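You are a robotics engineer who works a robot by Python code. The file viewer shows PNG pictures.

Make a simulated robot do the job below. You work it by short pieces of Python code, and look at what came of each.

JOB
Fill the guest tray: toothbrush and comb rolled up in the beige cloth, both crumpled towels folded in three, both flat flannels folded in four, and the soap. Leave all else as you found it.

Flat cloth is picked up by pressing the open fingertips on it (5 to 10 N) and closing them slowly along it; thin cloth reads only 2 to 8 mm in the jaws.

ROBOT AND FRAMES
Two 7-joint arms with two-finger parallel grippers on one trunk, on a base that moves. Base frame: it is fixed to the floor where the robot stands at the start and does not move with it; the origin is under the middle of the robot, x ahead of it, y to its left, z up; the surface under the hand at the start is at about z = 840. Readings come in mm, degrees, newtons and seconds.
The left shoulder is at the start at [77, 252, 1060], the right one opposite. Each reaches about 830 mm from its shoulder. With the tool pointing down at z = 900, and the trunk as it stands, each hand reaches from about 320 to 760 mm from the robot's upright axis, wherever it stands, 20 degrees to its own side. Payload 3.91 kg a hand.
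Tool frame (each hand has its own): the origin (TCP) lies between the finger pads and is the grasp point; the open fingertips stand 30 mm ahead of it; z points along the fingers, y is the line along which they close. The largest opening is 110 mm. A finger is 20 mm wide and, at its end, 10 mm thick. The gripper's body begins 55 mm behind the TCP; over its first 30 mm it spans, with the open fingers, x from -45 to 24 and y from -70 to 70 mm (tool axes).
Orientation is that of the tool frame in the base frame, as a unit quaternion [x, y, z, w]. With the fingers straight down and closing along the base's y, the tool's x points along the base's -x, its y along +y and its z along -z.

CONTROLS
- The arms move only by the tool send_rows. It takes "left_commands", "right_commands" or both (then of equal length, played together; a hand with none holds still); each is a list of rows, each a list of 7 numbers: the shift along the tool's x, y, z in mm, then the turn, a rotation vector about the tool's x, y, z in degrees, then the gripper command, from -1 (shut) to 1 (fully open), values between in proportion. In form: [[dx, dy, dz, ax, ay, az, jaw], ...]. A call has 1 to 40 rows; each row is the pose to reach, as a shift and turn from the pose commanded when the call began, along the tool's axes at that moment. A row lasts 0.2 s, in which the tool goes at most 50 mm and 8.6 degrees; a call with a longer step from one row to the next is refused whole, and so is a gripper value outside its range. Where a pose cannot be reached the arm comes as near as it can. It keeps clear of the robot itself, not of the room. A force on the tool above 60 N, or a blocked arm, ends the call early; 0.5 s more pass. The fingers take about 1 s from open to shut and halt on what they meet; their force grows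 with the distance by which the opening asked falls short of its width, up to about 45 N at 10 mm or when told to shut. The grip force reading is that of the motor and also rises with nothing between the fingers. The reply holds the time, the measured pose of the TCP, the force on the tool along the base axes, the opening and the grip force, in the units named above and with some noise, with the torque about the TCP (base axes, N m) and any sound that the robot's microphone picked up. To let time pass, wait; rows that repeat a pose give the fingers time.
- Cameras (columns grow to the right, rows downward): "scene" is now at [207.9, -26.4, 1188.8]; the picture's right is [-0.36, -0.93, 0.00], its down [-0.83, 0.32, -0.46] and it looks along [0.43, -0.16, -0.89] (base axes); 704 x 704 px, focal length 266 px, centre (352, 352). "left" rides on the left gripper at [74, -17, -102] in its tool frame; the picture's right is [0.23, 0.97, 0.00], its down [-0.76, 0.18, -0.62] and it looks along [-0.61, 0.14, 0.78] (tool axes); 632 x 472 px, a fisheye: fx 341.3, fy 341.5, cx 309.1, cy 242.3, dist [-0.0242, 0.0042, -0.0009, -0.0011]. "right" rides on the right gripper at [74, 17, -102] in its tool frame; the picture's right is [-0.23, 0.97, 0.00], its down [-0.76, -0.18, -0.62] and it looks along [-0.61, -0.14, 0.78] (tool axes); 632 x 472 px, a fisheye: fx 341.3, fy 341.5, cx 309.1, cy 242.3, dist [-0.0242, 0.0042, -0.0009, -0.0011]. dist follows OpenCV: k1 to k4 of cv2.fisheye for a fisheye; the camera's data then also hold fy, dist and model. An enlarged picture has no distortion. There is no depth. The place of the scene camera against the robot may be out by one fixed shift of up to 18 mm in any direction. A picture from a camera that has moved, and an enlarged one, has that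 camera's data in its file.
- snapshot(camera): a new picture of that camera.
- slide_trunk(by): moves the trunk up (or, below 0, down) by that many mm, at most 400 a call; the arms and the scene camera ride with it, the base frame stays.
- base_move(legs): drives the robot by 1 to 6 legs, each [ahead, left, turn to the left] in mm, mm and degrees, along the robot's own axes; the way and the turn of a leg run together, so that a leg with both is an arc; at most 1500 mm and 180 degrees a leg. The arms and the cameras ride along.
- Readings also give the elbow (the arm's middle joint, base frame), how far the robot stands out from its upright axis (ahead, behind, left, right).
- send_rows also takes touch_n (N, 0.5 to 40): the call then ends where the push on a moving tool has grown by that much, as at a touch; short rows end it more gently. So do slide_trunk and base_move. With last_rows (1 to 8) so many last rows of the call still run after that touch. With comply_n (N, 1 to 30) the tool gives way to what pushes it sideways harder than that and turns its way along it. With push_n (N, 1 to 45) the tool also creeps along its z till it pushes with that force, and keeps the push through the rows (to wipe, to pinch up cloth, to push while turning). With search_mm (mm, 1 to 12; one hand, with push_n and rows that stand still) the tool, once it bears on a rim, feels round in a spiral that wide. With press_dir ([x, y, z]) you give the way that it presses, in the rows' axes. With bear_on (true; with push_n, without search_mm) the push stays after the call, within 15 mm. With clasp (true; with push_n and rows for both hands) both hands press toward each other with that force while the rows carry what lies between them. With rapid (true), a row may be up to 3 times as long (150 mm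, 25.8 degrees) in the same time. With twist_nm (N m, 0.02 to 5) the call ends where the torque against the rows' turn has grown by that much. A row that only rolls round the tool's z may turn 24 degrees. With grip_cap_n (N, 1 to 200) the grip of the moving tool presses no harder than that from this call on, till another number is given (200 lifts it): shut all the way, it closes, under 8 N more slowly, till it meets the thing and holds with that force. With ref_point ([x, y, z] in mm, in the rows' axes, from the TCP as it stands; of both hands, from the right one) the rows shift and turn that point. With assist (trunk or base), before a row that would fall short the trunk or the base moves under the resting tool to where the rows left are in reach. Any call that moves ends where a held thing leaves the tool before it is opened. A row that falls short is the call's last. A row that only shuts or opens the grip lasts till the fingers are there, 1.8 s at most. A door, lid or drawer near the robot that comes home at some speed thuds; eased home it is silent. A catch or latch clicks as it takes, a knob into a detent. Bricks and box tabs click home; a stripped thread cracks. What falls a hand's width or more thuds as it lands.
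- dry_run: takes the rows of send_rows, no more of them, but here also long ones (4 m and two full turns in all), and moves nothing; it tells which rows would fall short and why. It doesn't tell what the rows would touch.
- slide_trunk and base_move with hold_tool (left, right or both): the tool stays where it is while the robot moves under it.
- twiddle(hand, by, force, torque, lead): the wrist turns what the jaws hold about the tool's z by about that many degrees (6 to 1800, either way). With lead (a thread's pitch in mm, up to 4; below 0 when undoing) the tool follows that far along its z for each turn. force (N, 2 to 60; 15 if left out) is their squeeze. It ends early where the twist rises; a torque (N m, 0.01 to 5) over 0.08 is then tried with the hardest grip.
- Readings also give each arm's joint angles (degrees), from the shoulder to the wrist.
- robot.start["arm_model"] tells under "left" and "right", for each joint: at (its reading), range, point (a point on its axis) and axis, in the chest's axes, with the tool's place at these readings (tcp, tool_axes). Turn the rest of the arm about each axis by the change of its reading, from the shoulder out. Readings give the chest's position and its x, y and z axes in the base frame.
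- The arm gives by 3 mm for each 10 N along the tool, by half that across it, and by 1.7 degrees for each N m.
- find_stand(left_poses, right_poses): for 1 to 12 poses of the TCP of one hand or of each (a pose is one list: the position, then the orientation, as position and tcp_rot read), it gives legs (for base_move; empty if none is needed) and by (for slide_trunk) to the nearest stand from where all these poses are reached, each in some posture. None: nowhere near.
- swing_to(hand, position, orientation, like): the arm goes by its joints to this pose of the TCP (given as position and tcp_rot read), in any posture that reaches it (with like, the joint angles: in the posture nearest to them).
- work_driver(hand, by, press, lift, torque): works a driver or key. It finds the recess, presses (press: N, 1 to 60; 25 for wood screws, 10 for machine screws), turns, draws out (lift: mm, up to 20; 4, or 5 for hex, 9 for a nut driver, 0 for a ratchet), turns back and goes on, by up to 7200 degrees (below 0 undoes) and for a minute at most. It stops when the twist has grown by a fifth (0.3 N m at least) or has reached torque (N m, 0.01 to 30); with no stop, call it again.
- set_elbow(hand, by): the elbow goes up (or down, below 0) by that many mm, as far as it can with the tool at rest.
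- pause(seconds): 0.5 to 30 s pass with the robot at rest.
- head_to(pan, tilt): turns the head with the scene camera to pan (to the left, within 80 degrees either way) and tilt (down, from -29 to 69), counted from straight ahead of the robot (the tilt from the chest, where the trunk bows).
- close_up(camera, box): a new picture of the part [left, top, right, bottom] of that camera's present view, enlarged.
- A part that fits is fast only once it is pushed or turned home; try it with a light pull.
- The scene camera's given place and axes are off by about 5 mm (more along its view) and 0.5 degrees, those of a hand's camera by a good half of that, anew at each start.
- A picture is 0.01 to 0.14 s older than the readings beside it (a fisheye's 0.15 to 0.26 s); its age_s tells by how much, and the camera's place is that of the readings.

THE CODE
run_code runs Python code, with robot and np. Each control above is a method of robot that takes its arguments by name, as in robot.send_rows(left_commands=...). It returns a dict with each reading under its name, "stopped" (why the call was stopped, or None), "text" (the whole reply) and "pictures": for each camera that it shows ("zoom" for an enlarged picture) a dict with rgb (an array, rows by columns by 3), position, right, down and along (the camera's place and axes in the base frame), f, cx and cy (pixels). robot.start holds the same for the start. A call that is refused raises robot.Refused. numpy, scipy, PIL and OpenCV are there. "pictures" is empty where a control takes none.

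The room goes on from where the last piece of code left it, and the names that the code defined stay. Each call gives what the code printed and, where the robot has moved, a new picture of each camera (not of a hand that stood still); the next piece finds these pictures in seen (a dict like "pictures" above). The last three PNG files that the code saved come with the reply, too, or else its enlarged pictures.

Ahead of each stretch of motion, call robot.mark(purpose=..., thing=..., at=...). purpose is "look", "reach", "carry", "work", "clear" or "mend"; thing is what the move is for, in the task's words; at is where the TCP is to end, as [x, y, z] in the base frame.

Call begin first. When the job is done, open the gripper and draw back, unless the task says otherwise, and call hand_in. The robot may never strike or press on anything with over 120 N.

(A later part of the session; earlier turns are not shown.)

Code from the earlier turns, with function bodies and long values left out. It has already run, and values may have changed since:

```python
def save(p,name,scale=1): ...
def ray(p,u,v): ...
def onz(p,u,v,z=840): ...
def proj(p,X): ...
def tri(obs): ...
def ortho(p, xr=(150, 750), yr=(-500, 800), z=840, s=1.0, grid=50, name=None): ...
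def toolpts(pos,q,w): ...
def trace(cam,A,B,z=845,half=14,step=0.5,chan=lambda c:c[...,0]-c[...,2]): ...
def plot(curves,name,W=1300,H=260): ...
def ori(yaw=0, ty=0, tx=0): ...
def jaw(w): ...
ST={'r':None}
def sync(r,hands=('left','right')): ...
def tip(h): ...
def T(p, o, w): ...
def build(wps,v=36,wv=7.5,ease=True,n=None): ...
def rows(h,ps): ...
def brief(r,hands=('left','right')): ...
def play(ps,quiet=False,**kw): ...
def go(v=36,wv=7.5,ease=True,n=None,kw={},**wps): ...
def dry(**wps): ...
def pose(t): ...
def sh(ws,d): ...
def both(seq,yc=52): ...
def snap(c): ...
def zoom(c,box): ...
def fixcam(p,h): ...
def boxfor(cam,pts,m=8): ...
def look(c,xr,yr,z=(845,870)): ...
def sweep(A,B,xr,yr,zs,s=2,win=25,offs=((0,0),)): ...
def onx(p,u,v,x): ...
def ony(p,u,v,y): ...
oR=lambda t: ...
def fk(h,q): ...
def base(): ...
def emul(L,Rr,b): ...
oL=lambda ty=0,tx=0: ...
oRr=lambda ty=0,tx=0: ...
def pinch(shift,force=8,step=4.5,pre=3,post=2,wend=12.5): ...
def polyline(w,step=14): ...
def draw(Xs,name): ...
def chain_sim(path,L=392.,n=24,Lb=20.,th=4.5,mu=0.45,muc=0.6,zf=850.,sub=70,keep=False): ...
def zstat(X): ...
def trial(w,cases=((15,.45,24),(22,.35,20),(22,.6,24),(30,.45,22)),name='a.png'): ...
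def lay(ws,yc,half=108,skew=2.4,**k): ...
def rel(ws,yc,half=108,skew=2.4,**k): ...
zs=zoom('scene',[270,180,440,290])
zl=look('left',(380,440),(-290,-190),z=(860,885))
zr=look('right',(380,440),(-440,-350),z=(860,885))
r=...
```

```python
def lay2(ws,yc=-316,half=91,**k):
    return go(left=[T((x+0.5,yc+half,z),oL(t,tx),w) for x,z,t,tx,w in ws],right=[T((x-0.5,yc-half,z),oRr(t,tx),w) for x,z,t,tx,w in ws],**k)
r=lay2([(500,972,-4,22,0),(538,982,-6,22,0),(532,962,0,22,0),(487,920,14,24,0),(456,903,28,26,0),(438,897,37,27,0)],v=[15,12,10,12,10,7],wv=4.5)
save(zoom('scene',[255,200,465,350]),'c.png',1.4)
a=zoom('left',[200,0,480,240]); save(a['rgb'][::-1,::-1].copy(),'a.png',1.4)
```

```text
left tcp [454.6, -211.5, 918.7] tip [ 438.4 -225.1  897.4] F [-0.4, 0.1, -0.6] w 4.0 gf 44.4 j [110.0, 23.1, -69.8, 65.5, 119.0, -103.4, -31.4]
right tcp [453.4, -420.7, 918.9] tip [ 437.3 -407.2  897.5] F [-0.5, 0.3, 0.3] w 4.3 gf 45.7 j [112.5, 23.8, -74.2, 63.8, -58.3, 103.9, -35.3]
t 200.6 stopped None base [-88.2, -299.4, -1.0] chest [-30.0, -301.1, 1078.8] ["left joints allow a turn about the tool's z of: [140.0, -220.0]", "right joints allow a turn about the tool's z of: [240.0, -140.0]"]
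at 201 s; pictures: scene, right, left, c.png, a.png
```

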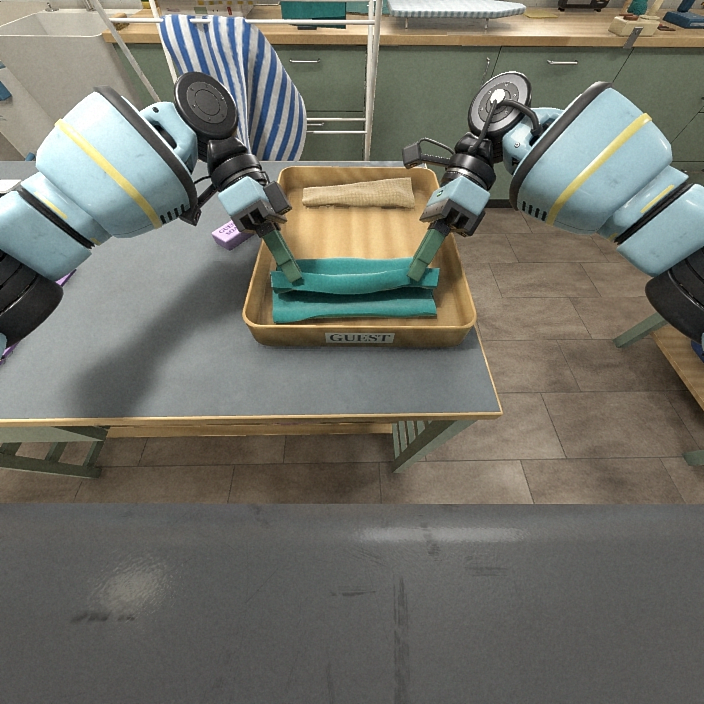

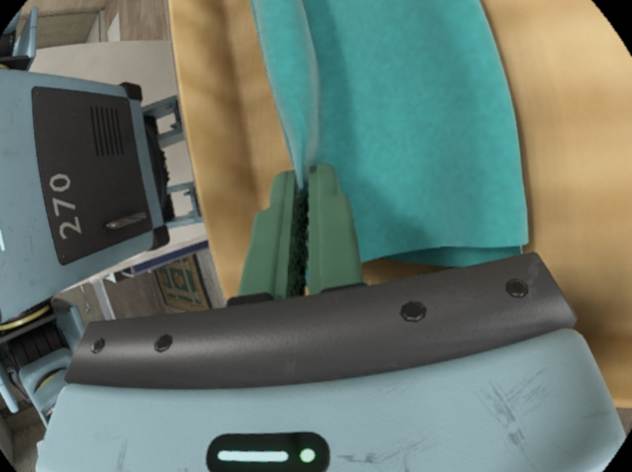

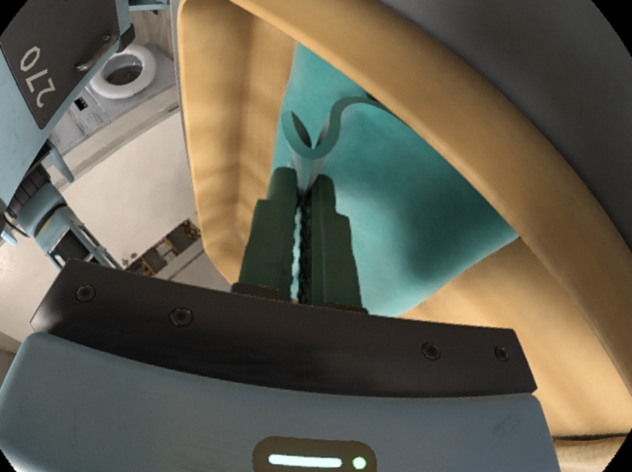

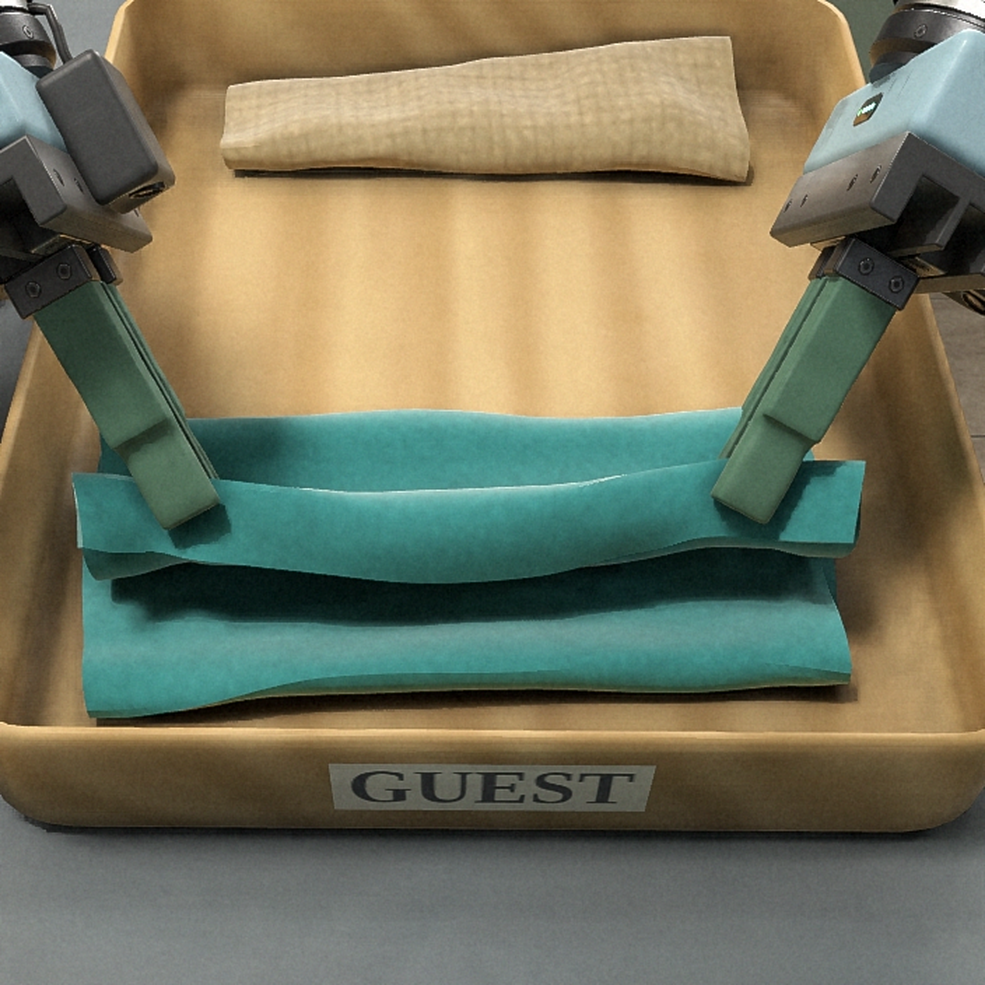

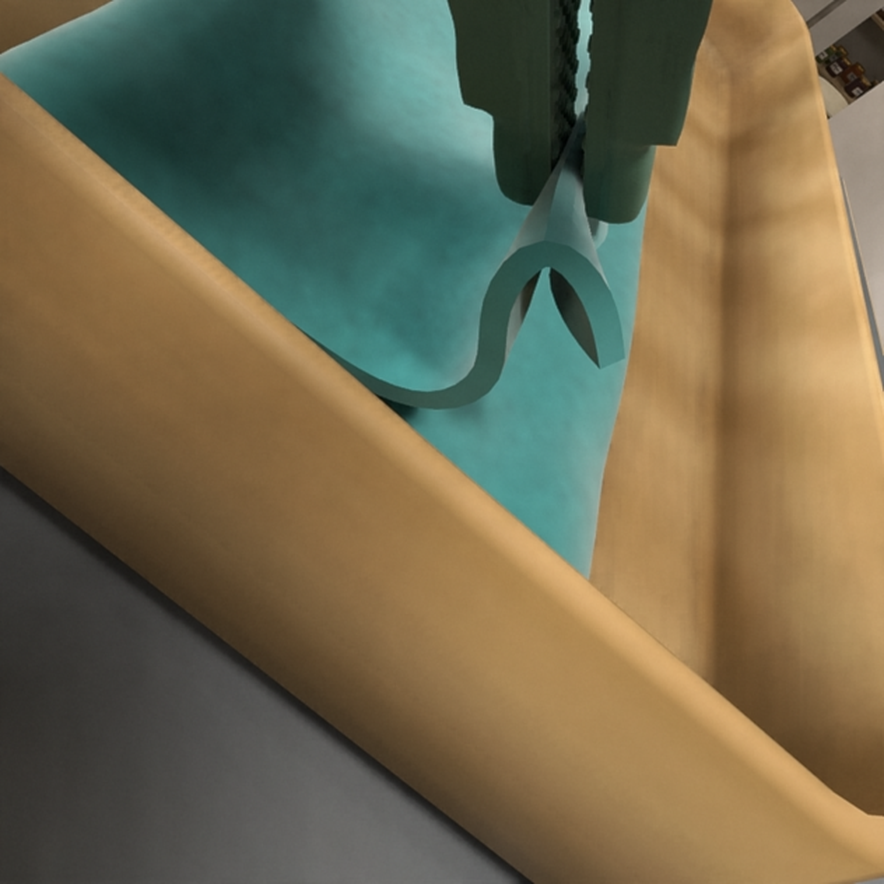

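```python
import inspect
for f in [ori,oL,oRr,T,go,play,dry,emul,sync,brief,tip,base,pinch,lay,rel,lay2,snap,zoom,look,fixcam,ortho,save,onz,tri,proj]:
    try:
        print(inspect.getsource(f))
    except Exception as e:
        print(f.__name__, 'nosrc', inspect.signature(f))
p=snap('scene')
save(p['rgb'],'s0',1.5)
```

```text
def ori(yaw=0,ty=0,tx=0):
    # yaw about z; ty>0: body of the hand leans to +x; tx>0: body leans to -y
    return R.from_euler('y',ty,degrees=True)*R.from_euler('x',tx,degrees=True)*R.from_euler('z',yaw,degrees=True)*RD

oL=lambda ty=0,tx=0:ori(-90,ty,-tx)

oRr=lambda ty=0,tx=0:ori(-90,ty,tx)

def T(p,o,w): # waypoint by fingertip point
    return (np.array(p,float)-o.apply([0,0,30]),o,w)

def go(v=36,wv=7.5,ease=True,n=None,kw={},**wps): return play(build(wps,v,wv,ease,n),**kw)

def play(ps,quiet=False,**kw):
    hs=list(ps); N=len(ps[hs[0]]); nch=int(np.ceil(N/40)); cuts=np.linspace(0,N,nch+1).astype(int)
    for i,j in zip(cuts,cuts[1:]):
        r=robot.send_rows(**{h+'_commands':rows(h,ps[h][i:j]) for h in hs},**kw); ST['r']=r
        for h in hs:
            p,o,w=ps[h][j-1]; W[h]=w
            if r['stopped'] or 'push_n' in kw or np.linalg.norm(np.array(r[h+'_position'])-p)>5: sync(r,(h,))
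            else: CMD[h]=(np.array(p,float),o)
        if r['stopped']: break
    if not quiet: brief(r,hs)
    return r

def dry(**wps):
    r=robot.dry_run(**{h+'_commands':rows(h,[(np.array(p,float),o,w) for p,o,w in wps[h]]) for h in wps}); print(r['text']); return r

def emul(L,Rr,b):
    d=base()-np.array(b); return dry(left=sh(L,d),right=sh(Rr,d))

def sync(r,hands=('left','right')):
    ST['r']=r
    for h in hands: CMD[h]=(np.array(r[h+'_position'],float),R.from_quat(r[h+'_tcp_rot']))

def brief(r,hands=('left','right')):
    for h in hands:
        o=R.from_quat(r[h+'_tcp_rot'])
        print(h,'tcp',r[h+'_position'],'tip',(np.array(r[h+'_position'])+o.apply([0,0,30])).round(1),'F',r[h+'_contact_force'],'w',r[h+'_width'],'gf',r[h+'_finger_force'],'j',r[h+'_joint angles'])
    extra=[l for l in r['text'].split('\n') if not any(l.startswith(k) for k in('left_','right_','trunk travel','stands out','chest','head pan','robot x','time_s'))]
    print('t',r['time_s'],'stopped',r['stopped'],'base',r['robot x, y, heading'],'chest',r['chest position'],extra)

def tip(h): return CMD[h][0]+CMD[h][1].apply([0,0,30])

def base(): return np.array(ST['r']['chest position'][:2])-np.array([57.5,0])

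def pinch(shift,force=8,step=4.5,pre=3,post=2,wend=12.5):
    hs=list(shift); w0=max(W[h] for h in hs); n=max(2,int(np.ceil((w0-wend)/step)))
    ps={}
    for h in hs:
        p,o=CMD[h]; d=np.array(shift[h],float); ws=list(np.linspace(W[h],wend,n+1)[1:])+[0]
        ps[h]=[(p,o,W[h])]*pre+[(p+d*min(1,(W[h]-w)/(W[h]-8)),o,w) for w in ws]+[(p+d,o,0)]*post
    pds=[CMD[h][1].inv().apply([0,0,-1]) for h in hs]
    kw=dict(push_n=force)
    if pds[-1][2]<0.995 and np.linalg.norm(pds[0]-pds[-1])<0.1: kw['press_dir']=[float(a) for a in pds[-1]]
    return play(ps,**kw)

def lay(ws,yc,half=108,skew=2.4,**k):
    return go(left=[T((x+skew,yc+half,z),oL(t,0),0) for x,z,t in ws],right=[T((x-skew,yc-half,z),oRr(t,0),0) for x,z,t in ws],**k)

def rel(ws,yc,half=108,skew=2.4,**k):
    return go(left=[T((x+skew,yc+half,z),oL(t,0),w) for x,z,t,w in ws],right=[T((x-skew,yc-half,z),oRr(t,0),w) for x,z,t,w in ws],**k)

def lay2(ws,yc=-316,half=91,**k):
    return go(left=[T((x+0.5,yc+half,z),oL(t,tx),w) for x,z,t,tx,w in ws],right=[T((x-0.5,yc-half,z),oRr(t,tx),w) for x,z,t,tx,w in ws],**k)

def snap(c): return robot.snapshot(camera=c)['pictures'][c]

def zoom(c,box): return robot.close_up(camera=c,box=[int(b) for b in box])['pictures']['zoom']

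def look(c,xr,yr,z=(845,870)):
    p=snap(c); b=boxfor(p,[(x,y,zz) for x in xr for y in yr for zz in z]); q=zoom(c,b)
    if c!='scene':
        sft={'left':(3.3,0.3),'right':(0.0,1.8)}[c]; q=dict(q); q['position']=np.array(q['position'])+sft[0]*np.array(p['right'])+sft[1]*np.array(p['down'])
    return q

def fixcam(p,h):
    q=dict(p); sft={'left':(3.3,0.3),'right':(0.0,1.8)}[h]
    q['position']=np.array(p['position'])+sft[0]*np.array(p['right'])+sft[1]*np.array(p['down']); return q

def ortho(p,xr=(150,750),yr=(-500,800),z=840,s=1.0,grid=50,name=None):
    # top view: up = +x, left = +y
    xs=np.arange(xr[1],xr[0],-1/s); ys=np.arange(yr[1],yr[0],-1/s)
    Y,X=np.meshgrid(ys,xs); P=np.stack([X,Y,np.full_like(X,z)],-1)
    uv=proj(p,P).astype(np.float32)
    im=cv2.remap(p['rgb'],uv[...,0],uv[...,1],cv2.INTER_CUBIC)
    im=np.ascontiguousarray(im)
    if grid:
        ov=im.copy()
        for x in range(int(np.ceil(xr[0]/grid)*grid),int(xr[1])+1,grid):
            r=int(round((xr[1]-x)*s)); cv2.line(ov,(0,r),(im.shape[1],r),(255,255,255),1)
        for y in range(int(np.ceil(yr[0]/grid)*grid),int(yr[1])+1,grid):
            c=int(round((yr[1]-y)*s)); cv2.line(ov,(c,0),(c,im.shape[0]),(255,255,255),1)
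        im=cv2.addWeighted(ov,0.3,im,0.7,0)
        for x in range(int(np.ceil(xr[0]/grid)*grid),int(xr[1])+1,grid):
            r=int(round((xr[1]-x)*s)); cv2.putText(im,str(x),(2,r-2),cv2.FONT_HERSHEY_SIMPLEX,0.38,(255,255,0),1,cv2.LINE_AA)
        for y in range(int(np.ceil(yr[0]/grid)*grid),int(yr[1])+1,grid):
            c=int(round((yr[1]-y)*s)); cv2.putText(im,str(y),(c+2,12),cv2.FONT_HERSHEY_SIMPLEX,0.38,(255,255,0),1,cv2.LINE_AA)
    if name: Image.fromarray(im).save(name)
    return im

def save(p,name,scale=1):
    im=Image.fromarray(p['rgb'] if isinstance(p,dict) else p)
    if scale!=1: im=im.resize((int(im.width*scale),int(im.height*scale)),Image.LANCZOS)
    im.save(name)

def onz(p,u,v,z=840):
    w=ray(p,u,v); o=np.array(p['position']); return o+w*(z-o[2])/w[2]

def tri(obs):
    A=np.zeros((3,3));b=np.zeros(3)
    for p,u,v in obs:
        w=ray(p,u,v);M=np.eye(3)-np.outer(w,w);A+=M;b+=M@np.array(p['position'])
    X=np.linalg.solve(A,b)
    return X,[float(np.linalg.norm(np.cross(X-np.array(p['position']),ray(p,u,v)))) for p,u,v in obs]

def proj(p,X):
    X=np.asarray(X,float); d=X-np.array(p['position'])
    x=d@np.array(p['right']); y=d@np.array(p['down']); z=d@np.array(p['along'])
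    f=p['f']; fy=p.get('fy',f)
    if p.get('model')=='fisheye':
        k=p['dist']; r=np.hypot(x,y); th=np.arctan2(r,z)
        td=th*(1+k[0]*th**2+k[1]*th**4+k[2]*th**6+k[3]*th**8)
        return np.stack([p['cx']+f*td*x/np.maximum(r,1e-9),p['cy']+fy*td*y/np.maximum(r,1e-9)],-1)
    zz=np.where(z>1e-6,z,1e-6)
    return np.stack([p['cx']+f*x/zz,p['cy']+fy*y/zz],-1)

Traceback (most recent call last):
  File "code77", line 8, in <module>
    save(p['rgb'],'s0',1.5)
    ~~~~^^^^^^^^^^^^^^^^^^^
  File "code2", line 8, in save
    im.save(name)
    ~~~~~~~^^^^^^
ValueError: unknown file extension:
at 201 s; pictures: none, as the robot has not moved
```

```python
p=snap('scene')
save(p['rgb'],'s0.png',1.5)
save(snap('left'),'l0.png',1.5)
save(snap('right'),'r0.png',1.5)
brief(ST['r'])
```

```text
left tcp [454.6, -211.5, 918.7] tip [ 438.4 -225.1  897.4] F [-0.4, 0.1, -0.6] w 4.0 gf 44.4 j [110.0, 23.1, -69.8, 65.5, 119.0, -103.4, -31.4]
right tcp [453.4, -420.7, 918.9] tip [ 437.3 -407.2  897.5] F [-0.5, 0.3, 0.3] w 4.3 gf 45.7 j [112.5, 23.8, -74.2, 63.8, -58.3, 103.9, -35.3]
t 200.6 stopped None base [-88.2, -299.4, -1.0] chest [-30.0, -301.1, 1078.8] ["left joints allow a turn about the tool's z of: [140.0, -220.0]", "right joints allow a turn about the tool's z of: [240.0, -140.0]"]
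at 201 s; pictures: s0.png, l0.png, r0.png
```

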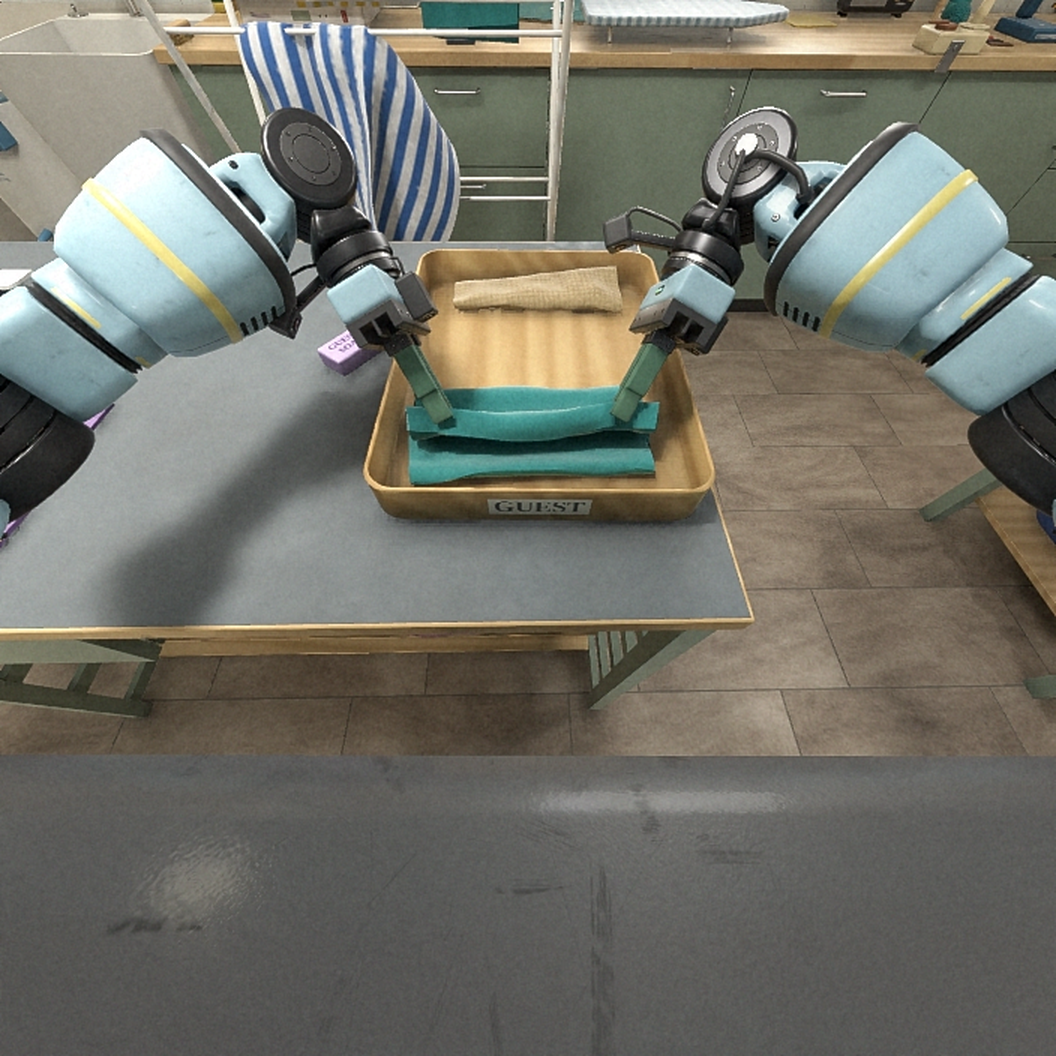

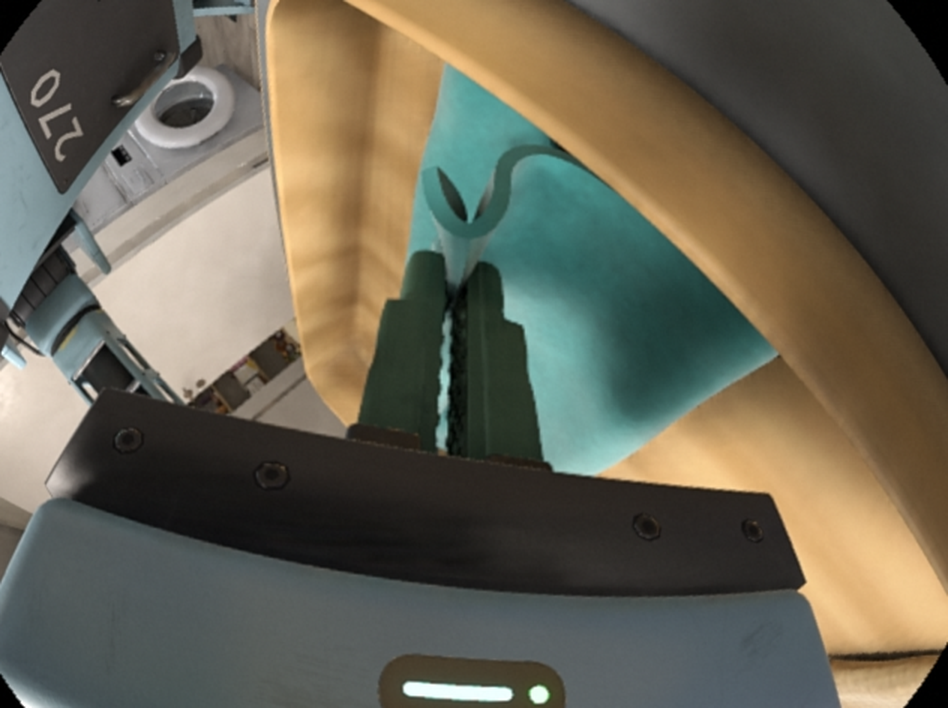

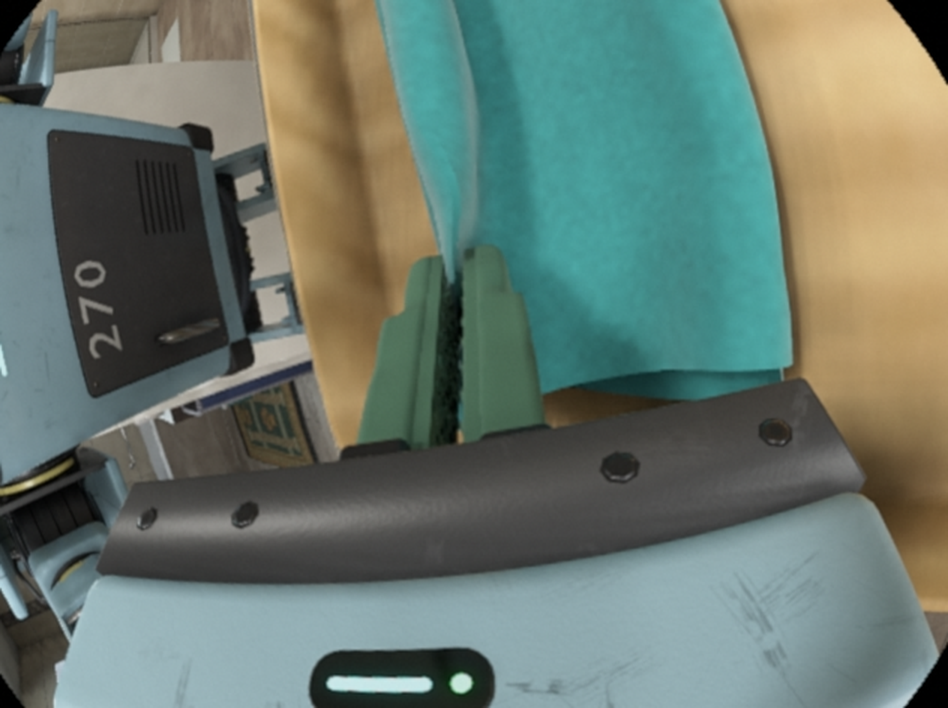

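```python
robot.mark(purpose='work',thing='teal towel',at=[444,-212,915])
r=lay2([(427,894,37,27,0)],n=2,ease=False)
r=lay2([(425,894,37,27,30)],n=3,ease=False)
save(snap('left'),'l0.png',1.2)
save(snap('right'),'r0.png',1.2)
save(look('scene',(340,600),(-500,-140)),'s0.png',1.3)
```

```text
left tcp [443.6, -211.2, 915.6] tip [ 427.5 -224.8  894.3] F [-0.3, 0.0, -0.5] w 4.0 gf 44.5 j [108.9, 24.8, -69.5, 69.7, 119.1, -102.1, -29.6]
right tcp [442.4, -420.2, 915.5] tip [ 426.3 -406.7  894.1] F [-0.9, 0.2, 0.2] w 4.3 gf 45.3 j [111.6, 25.6, -74.0, 68.0, -58.1, 102.4, -33.5]
t 201.5 stopped None base [-88.2, -299.4, -1.0] chest [-30.0, -301.0, 1078.8] ["left joints allow a turn about the tool's z of: [140.0, -220.0]", "right joints allow a turn about the tool's z of: [240.0, -140.0]"]
left tcp [440.7, -211.1, 915.4] tip [ 424.6 -224.7  894.1] F [-0.3, 0.1, -0.3] w 30.4 gf 0.0 j [108.7, 25.2, -69.4, 70.7, 119.0, -101.8, -29.1]
right tcp [440.6, -421.2, 915.3] tip [ 424.6 -407.6  893.9] F [-0.4, -0.3, 0.3] w 30.3 gf 0.0 j [111.4, 26.1, -73.9, 68.9, -58.1, 102.1, -33.3]
t 202.7 stopped None base [-88.2, -299.4, -1.0] chest [-30.0, -301.0, 1078.8] ["left joints allow a turn about the tool's z of: [140.0, -220.0]", "right joints allow a turn about the tool's z of: [240.0, -140.0]"]
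at 203 s; pictures: scene, right, left, l0.png, r0.png, s0.png
```

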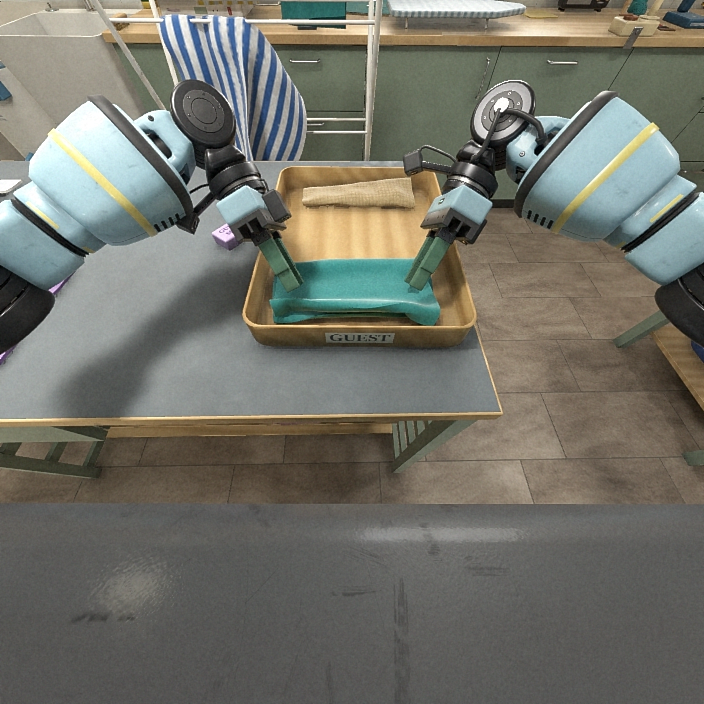

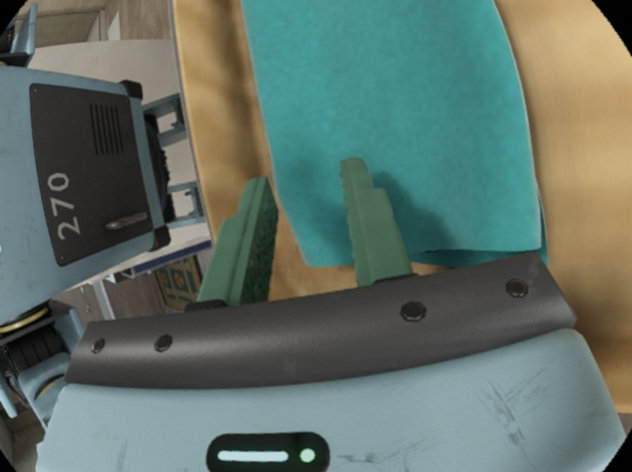

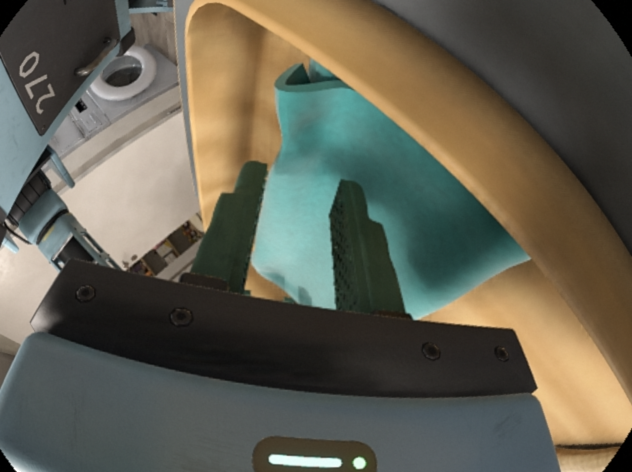

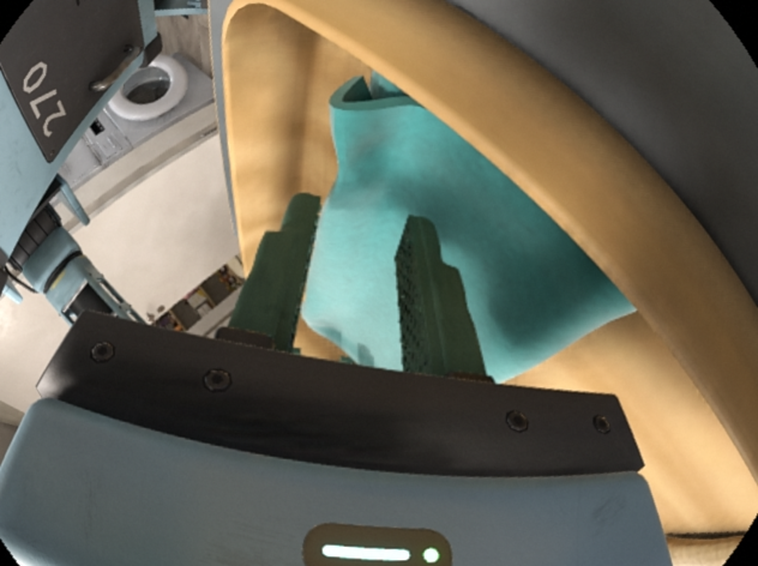

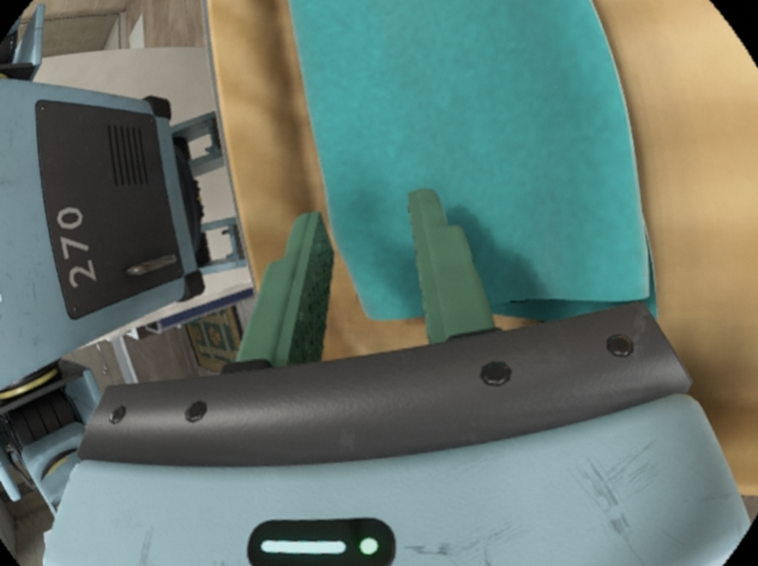

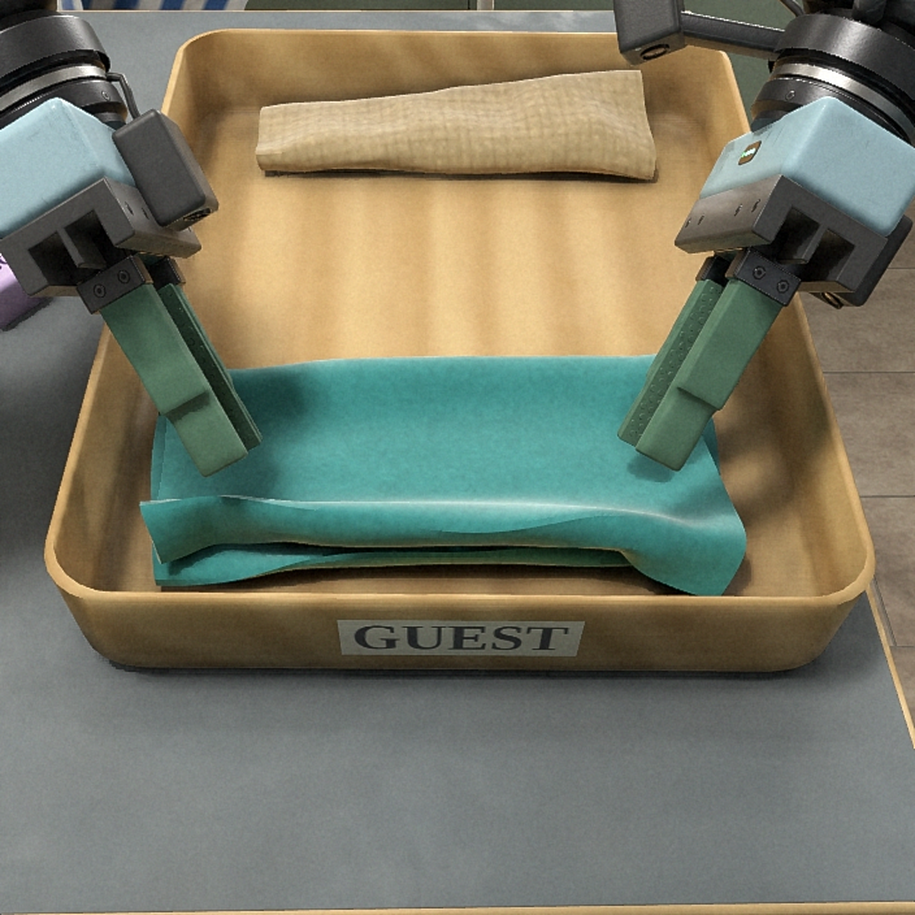

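```python
q=look('scene',(370,450),(-340,-160),(850,900)); save(q,'s0.png',1.3)
q2=look('scene',(370,450),(-480,-300),(850,900)); save(q2,'s1.png',1.3)
ql=look('left',(370,440),(-230,-165),(850,900)); save(ql,'l0.png',1.3)
```

```text
at 203 s; pictures: s0.png, s1.png, l0.png
```

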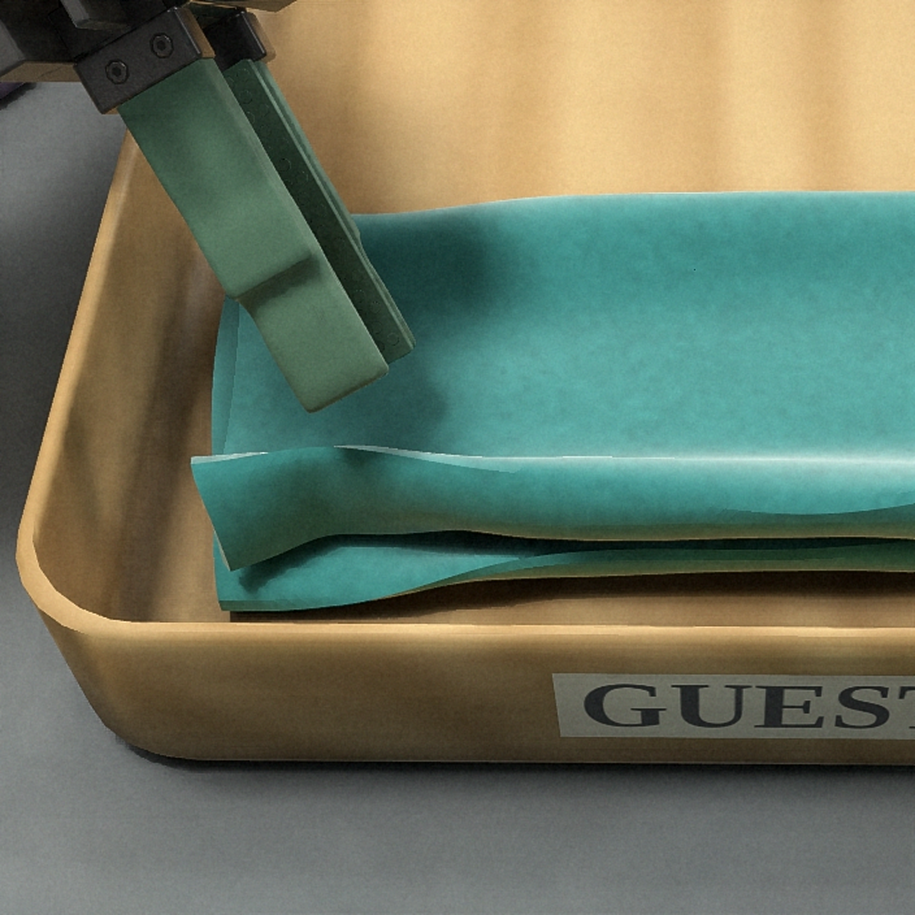

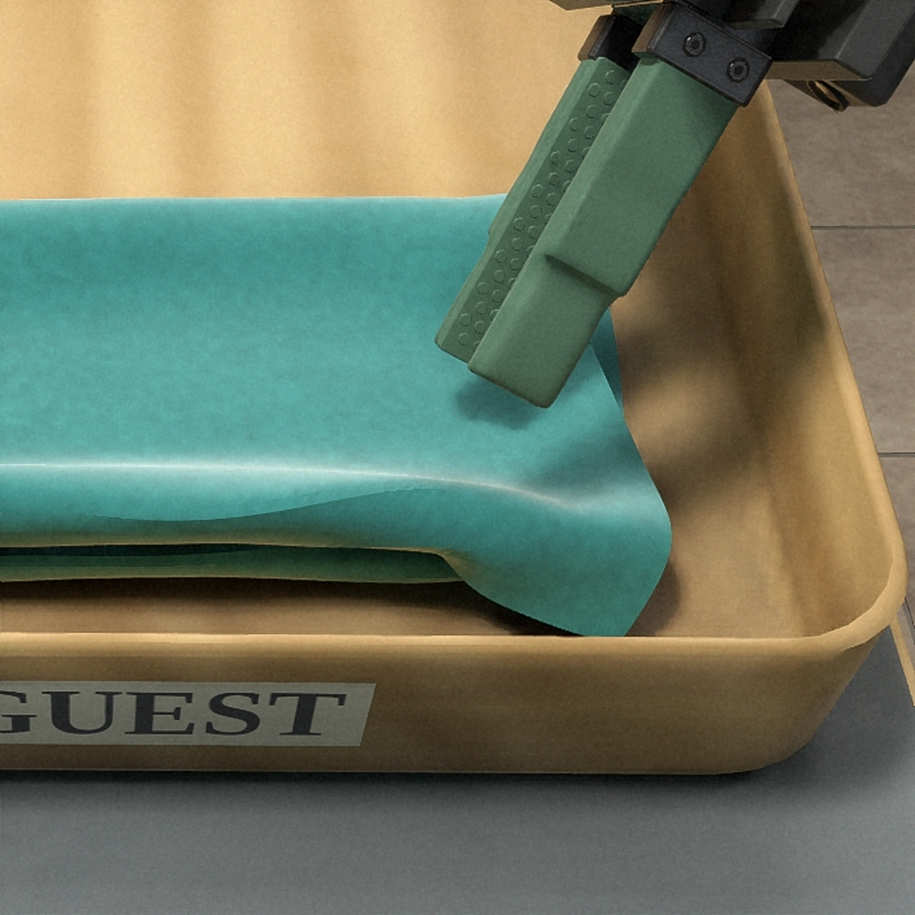

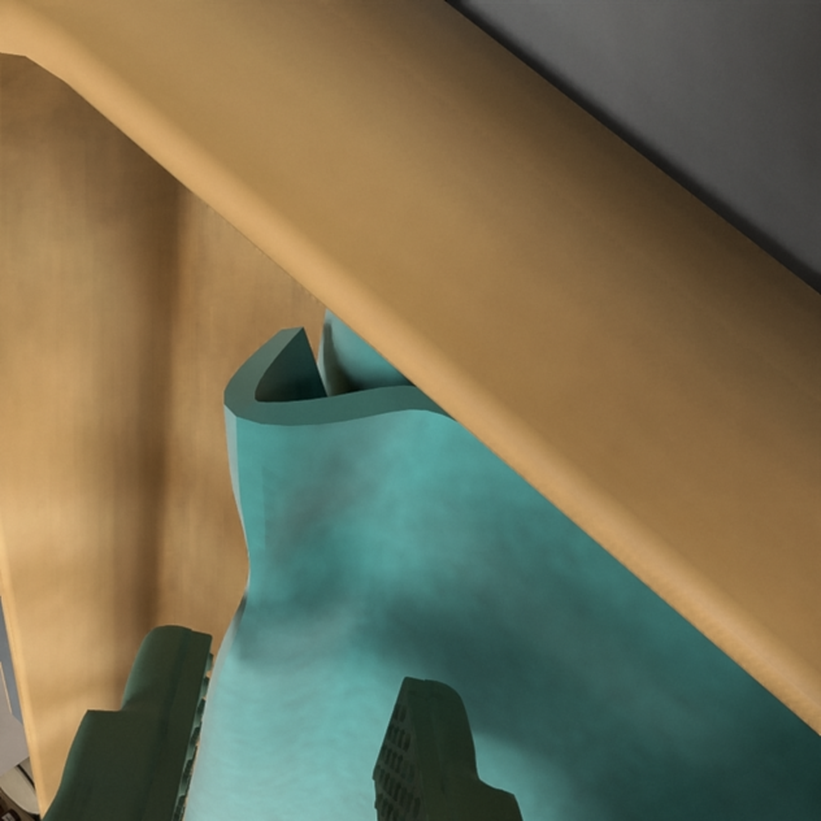

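```python
s=1.3
print(q['rgb'].shape, ql['rgb'].shape)
for a,b,nm in [((230,568),(300,329),'corner'),((192,460),(227,408),'ridge'),((221,605),(325,315),'c1')]:
    print(nm,tri([(q,a[0]/s,a[1]/s),(ql,b[0]/s,b[1]/s)]))
for u,v in [(600,540),(600,458),(600,572),(600,192),(380,213)]:
    print(u,v,[onz(q,u/s,v/s,z).round(0) for z in (855,870,885)])
for u,v in [(620,635),(670,530),(440,552),(250,465),(480,200)]:
    print(u,v,[onz(q2,u/s,v/s,z).round(0) for z in (855,870,885)])
```

```text
(704, 704, 3) (632, 632, 3)
corner (array([ 387.0484957 , -189.04555579,  865.13108986]), [1.2535179435428154, 1.2535179435429125])
ridge (array([ 397.46376278, -184.68676035,  891.66264379]), [0.2085409264734404, 0.20854092647336445])
c1 (array([ 384.13164274, -187.72504094,  857.32896048]), [4.397375873562603, 4.397375873562559])
600 540 [array([ 401., -277.,  855.]), array([ 389., -279.,  870.]), array([ 377., -280.,  885.])]
600 458 [array([ 428., -277.,  855.]), array([ 415., -278.,  870.]), array([ 402., -279.,  885.])]
600 572 [array([ 391., -278.,  855.]), array([ 379., -279.,  870.]), array([ 368., -280.,  885.])]
600 192 [array([ 529., -275.,  855.]), array([ 511., -277.,  870.]), array([ 494., -278.,  885.])]
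380 213 [array([ 521., -212.,  855.]), array([ 504., -216.,  870.]), array([ 487., -220.,  885.])]
620 635 [array([ 370., -437.,  855.]), array([ 360., -432.,  870.]), array([ 349., -426.,  885.])]
670 530 [array([ 403., -456.,  855.]), array([ 391., -449.,  870.]), array([ 379., -443.,  885.])]
440 552 [array([ 397., -396.,  855.]), array([ 385., -392.,  870.]), array([ 373., -388.,  885.])]
250 465 [array([ 426., -350.,  855.]), array([ 413., -348.,  870.]), array([ 400., -346.,  885.])]
480 200 [array([ 525., -423.,  855.]), array([ 508., -418.,  870.]), array([ 491., -413.,  885.])]
at 203 s; pictures: none, as the robot has not moved
```

```python
robot.mark(purpose='work',thing='teal towel',at=[406,-222,905])
L=[T((412,-226,906),oL(22,20),14),T((403,-228,899),oL(10,16),3)]
Rr=[T((412,-385,906),oRr(22,20),14),T((403,-352,899),oRr(10,16),3)]
r=go(left=L,right=Rr)
r=go(left=[T((404,-228,877),oL(10,16),3)],right=[T((404,-352,878),oRr(10,16),3)],n=4,ease=False,kw=dict(touch_n=4))
save(look('scene',(340,560),(-490,-150)),'s0.png',1.3)
save(look('left',(360,440),(-230,-165),(850,900)),'l0.png',1.3)
```

```text
left tcp [407.9, -219.6, 928.3] tip [ 402.9 -227.9  899.9] F [-0.2, 0.1, -0.2] w 3.2 gf 0.1 j [114.3, 31.5, -73.1, 98.2, 100.7, -92.5, -20.3]
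right tcp [408.1, -360.6, 927.9] tip [ 403.  -352.3  899.5] F [-0.1, 0.3, 0.7] w 4.5 gf 0.0 j [117.7, 25.9, -77.6, 94.1, -77.7, 89.6, -20.7]
t 204.8 stopped None base [-88.2, -299.4, -1.0] chest [-30.0, -301.0, 1078.7] ["left joints allow a turn about the tool's z of: [150.0, -230.0]", "right joints allow a turn about the tool's z of: [230.0, -150.0]"]
left tcp [408.3, -220.0, 905.6] tip [ 403.3 -228.3  877.2] F [-0.3, -0.1, 0.1] w 3.2 gf 0.1 j [112.1, 31.7, -73.9, 98.3, 98.6, -90.8, -21.1]
right tcp [408.8, -360.5, 906.6] tip [ 403.7 -352.2  878.2] F [-0.8, 0.2, 0.9] w 2.0 gf 0.0 j [115.7, 26.1, -78.6, 94.2, -79.5, 88.0, -21.5]
t 206.3 stopped None base [-88.2, -299.4, -1.0] chest [-30.0, -301.0, 1078.7] ["left joints allow a turn about the tool's z of: [150.0, -230.0]", "right joints allow a turn about the tool's z of: [230.0, -150.0]"]
at 206 s; pictures: scene, right, left, s0.png, l0.png
```

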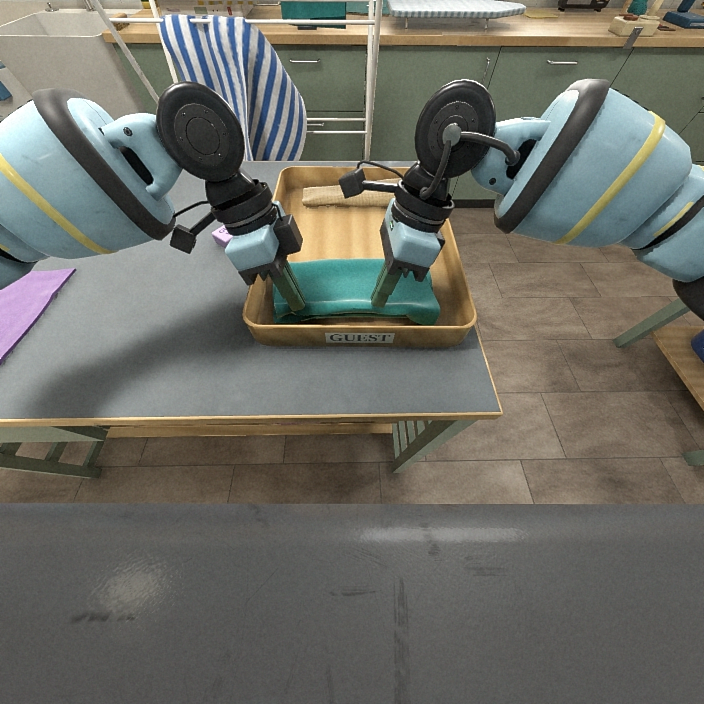

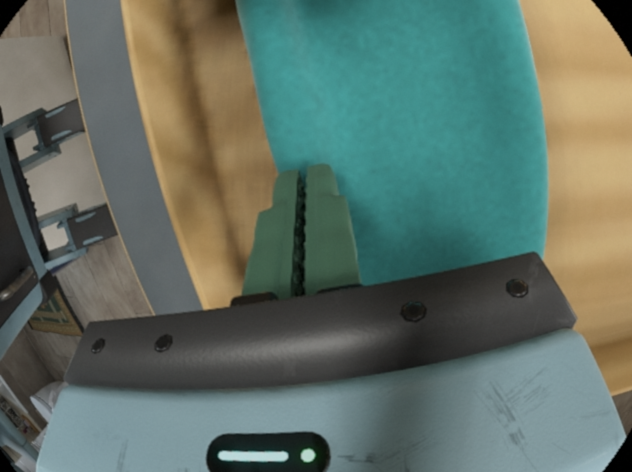

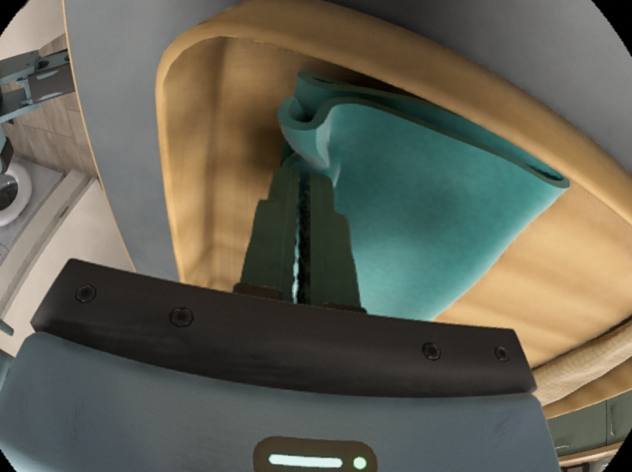

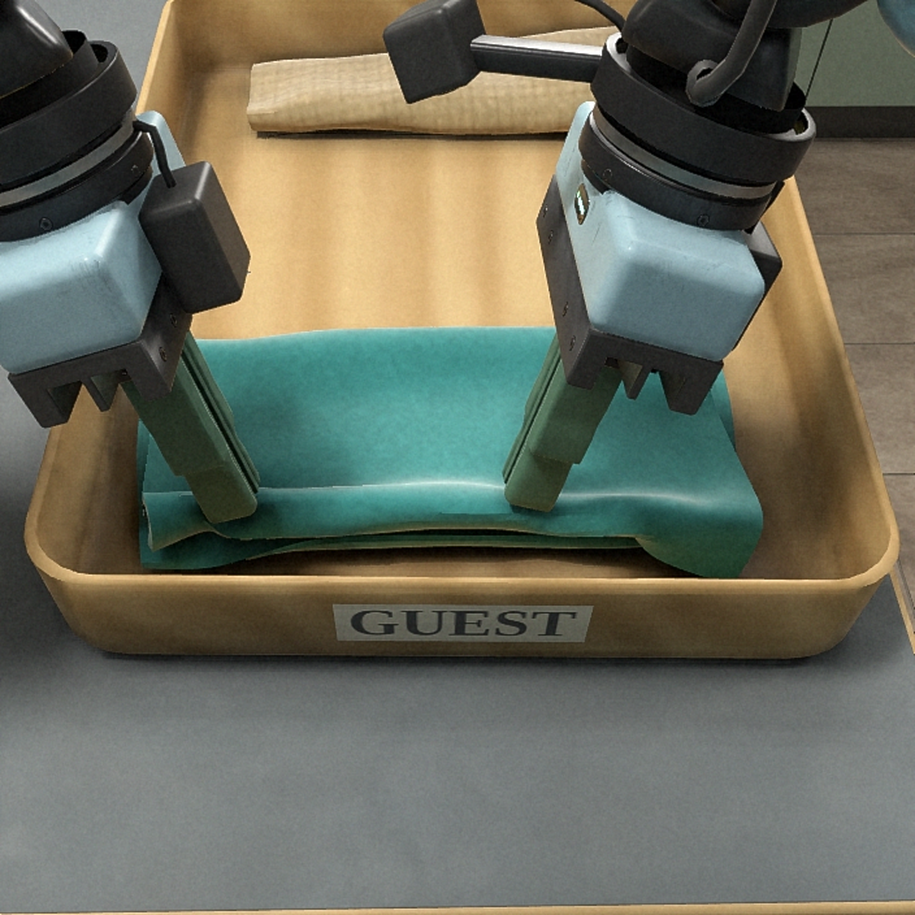

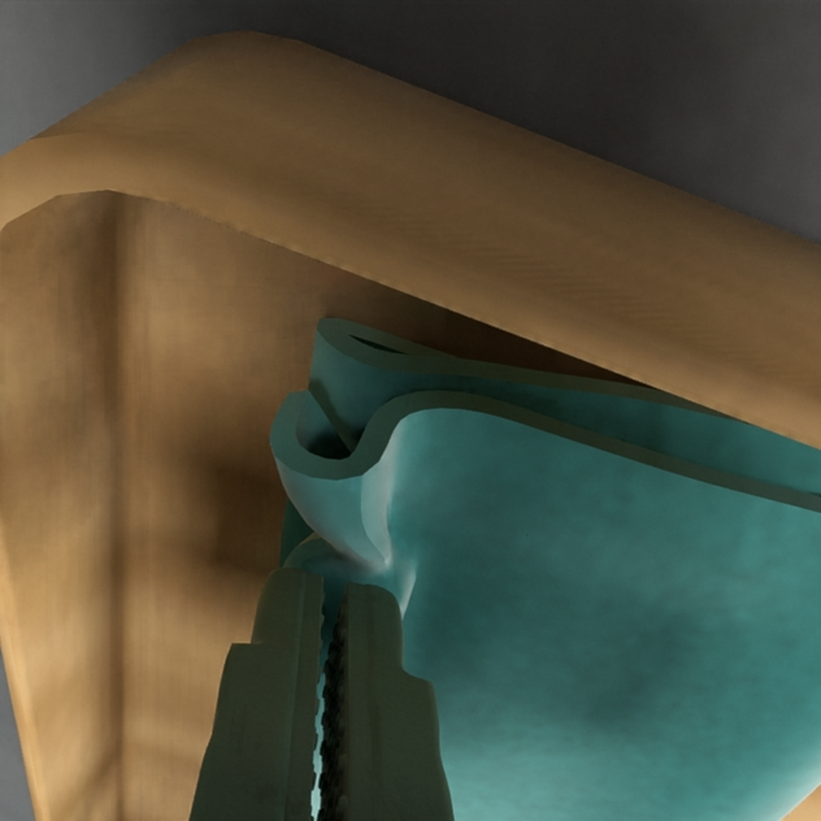

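```python
robot.mark(purpose='work',thing='teal towel',at=[386,-220,898])
r=go(left=[T((393,-228,875),oL(10,16),3),T((381,-228,870),oL(10,16),3)],right=[T((393,-352,876),oRr(10,16),3),T((381,-352,871),oRr(10,16),3)],n=4,ease=False)
save(look('scene',(340,560),(-490,-150)),'s0.png',1.3)
save(look('left',(360,440),(-230,-165),(850,900)),'l0.png',1.3)
```

```text
left tcp [385.4, -219.6, 899.1] tip [ 380.4 -227.9  870.7] F [0.3, -0.1, 0.3] w 3.2 gf 0.3 j [110.7, 33.6, -74.0, 104.1, 97.9, -89.7, -17.6]
right tcp [385.8, -359.9, 899.2] tip [ 380.8 -351.6  870.8] F [-0.5, 0.4, 0.3] w 2.0 gf 0.2 j [115.5, 28.0, -80.1, 100.0, -79.7, 85.8, -18.0]
t 207.6 stopped None base [-88.2, -299.4, -1.0] chest [-29.9, -301.0, 1079.1] ["left joints allow a turn about the tool's z of: [150.0, -190.0]", "right joints allow a turn about the tool's z of: [190.0, -150.0]"]
at 208 s; pictures: scene, right, left, s0.png, l0.png
```

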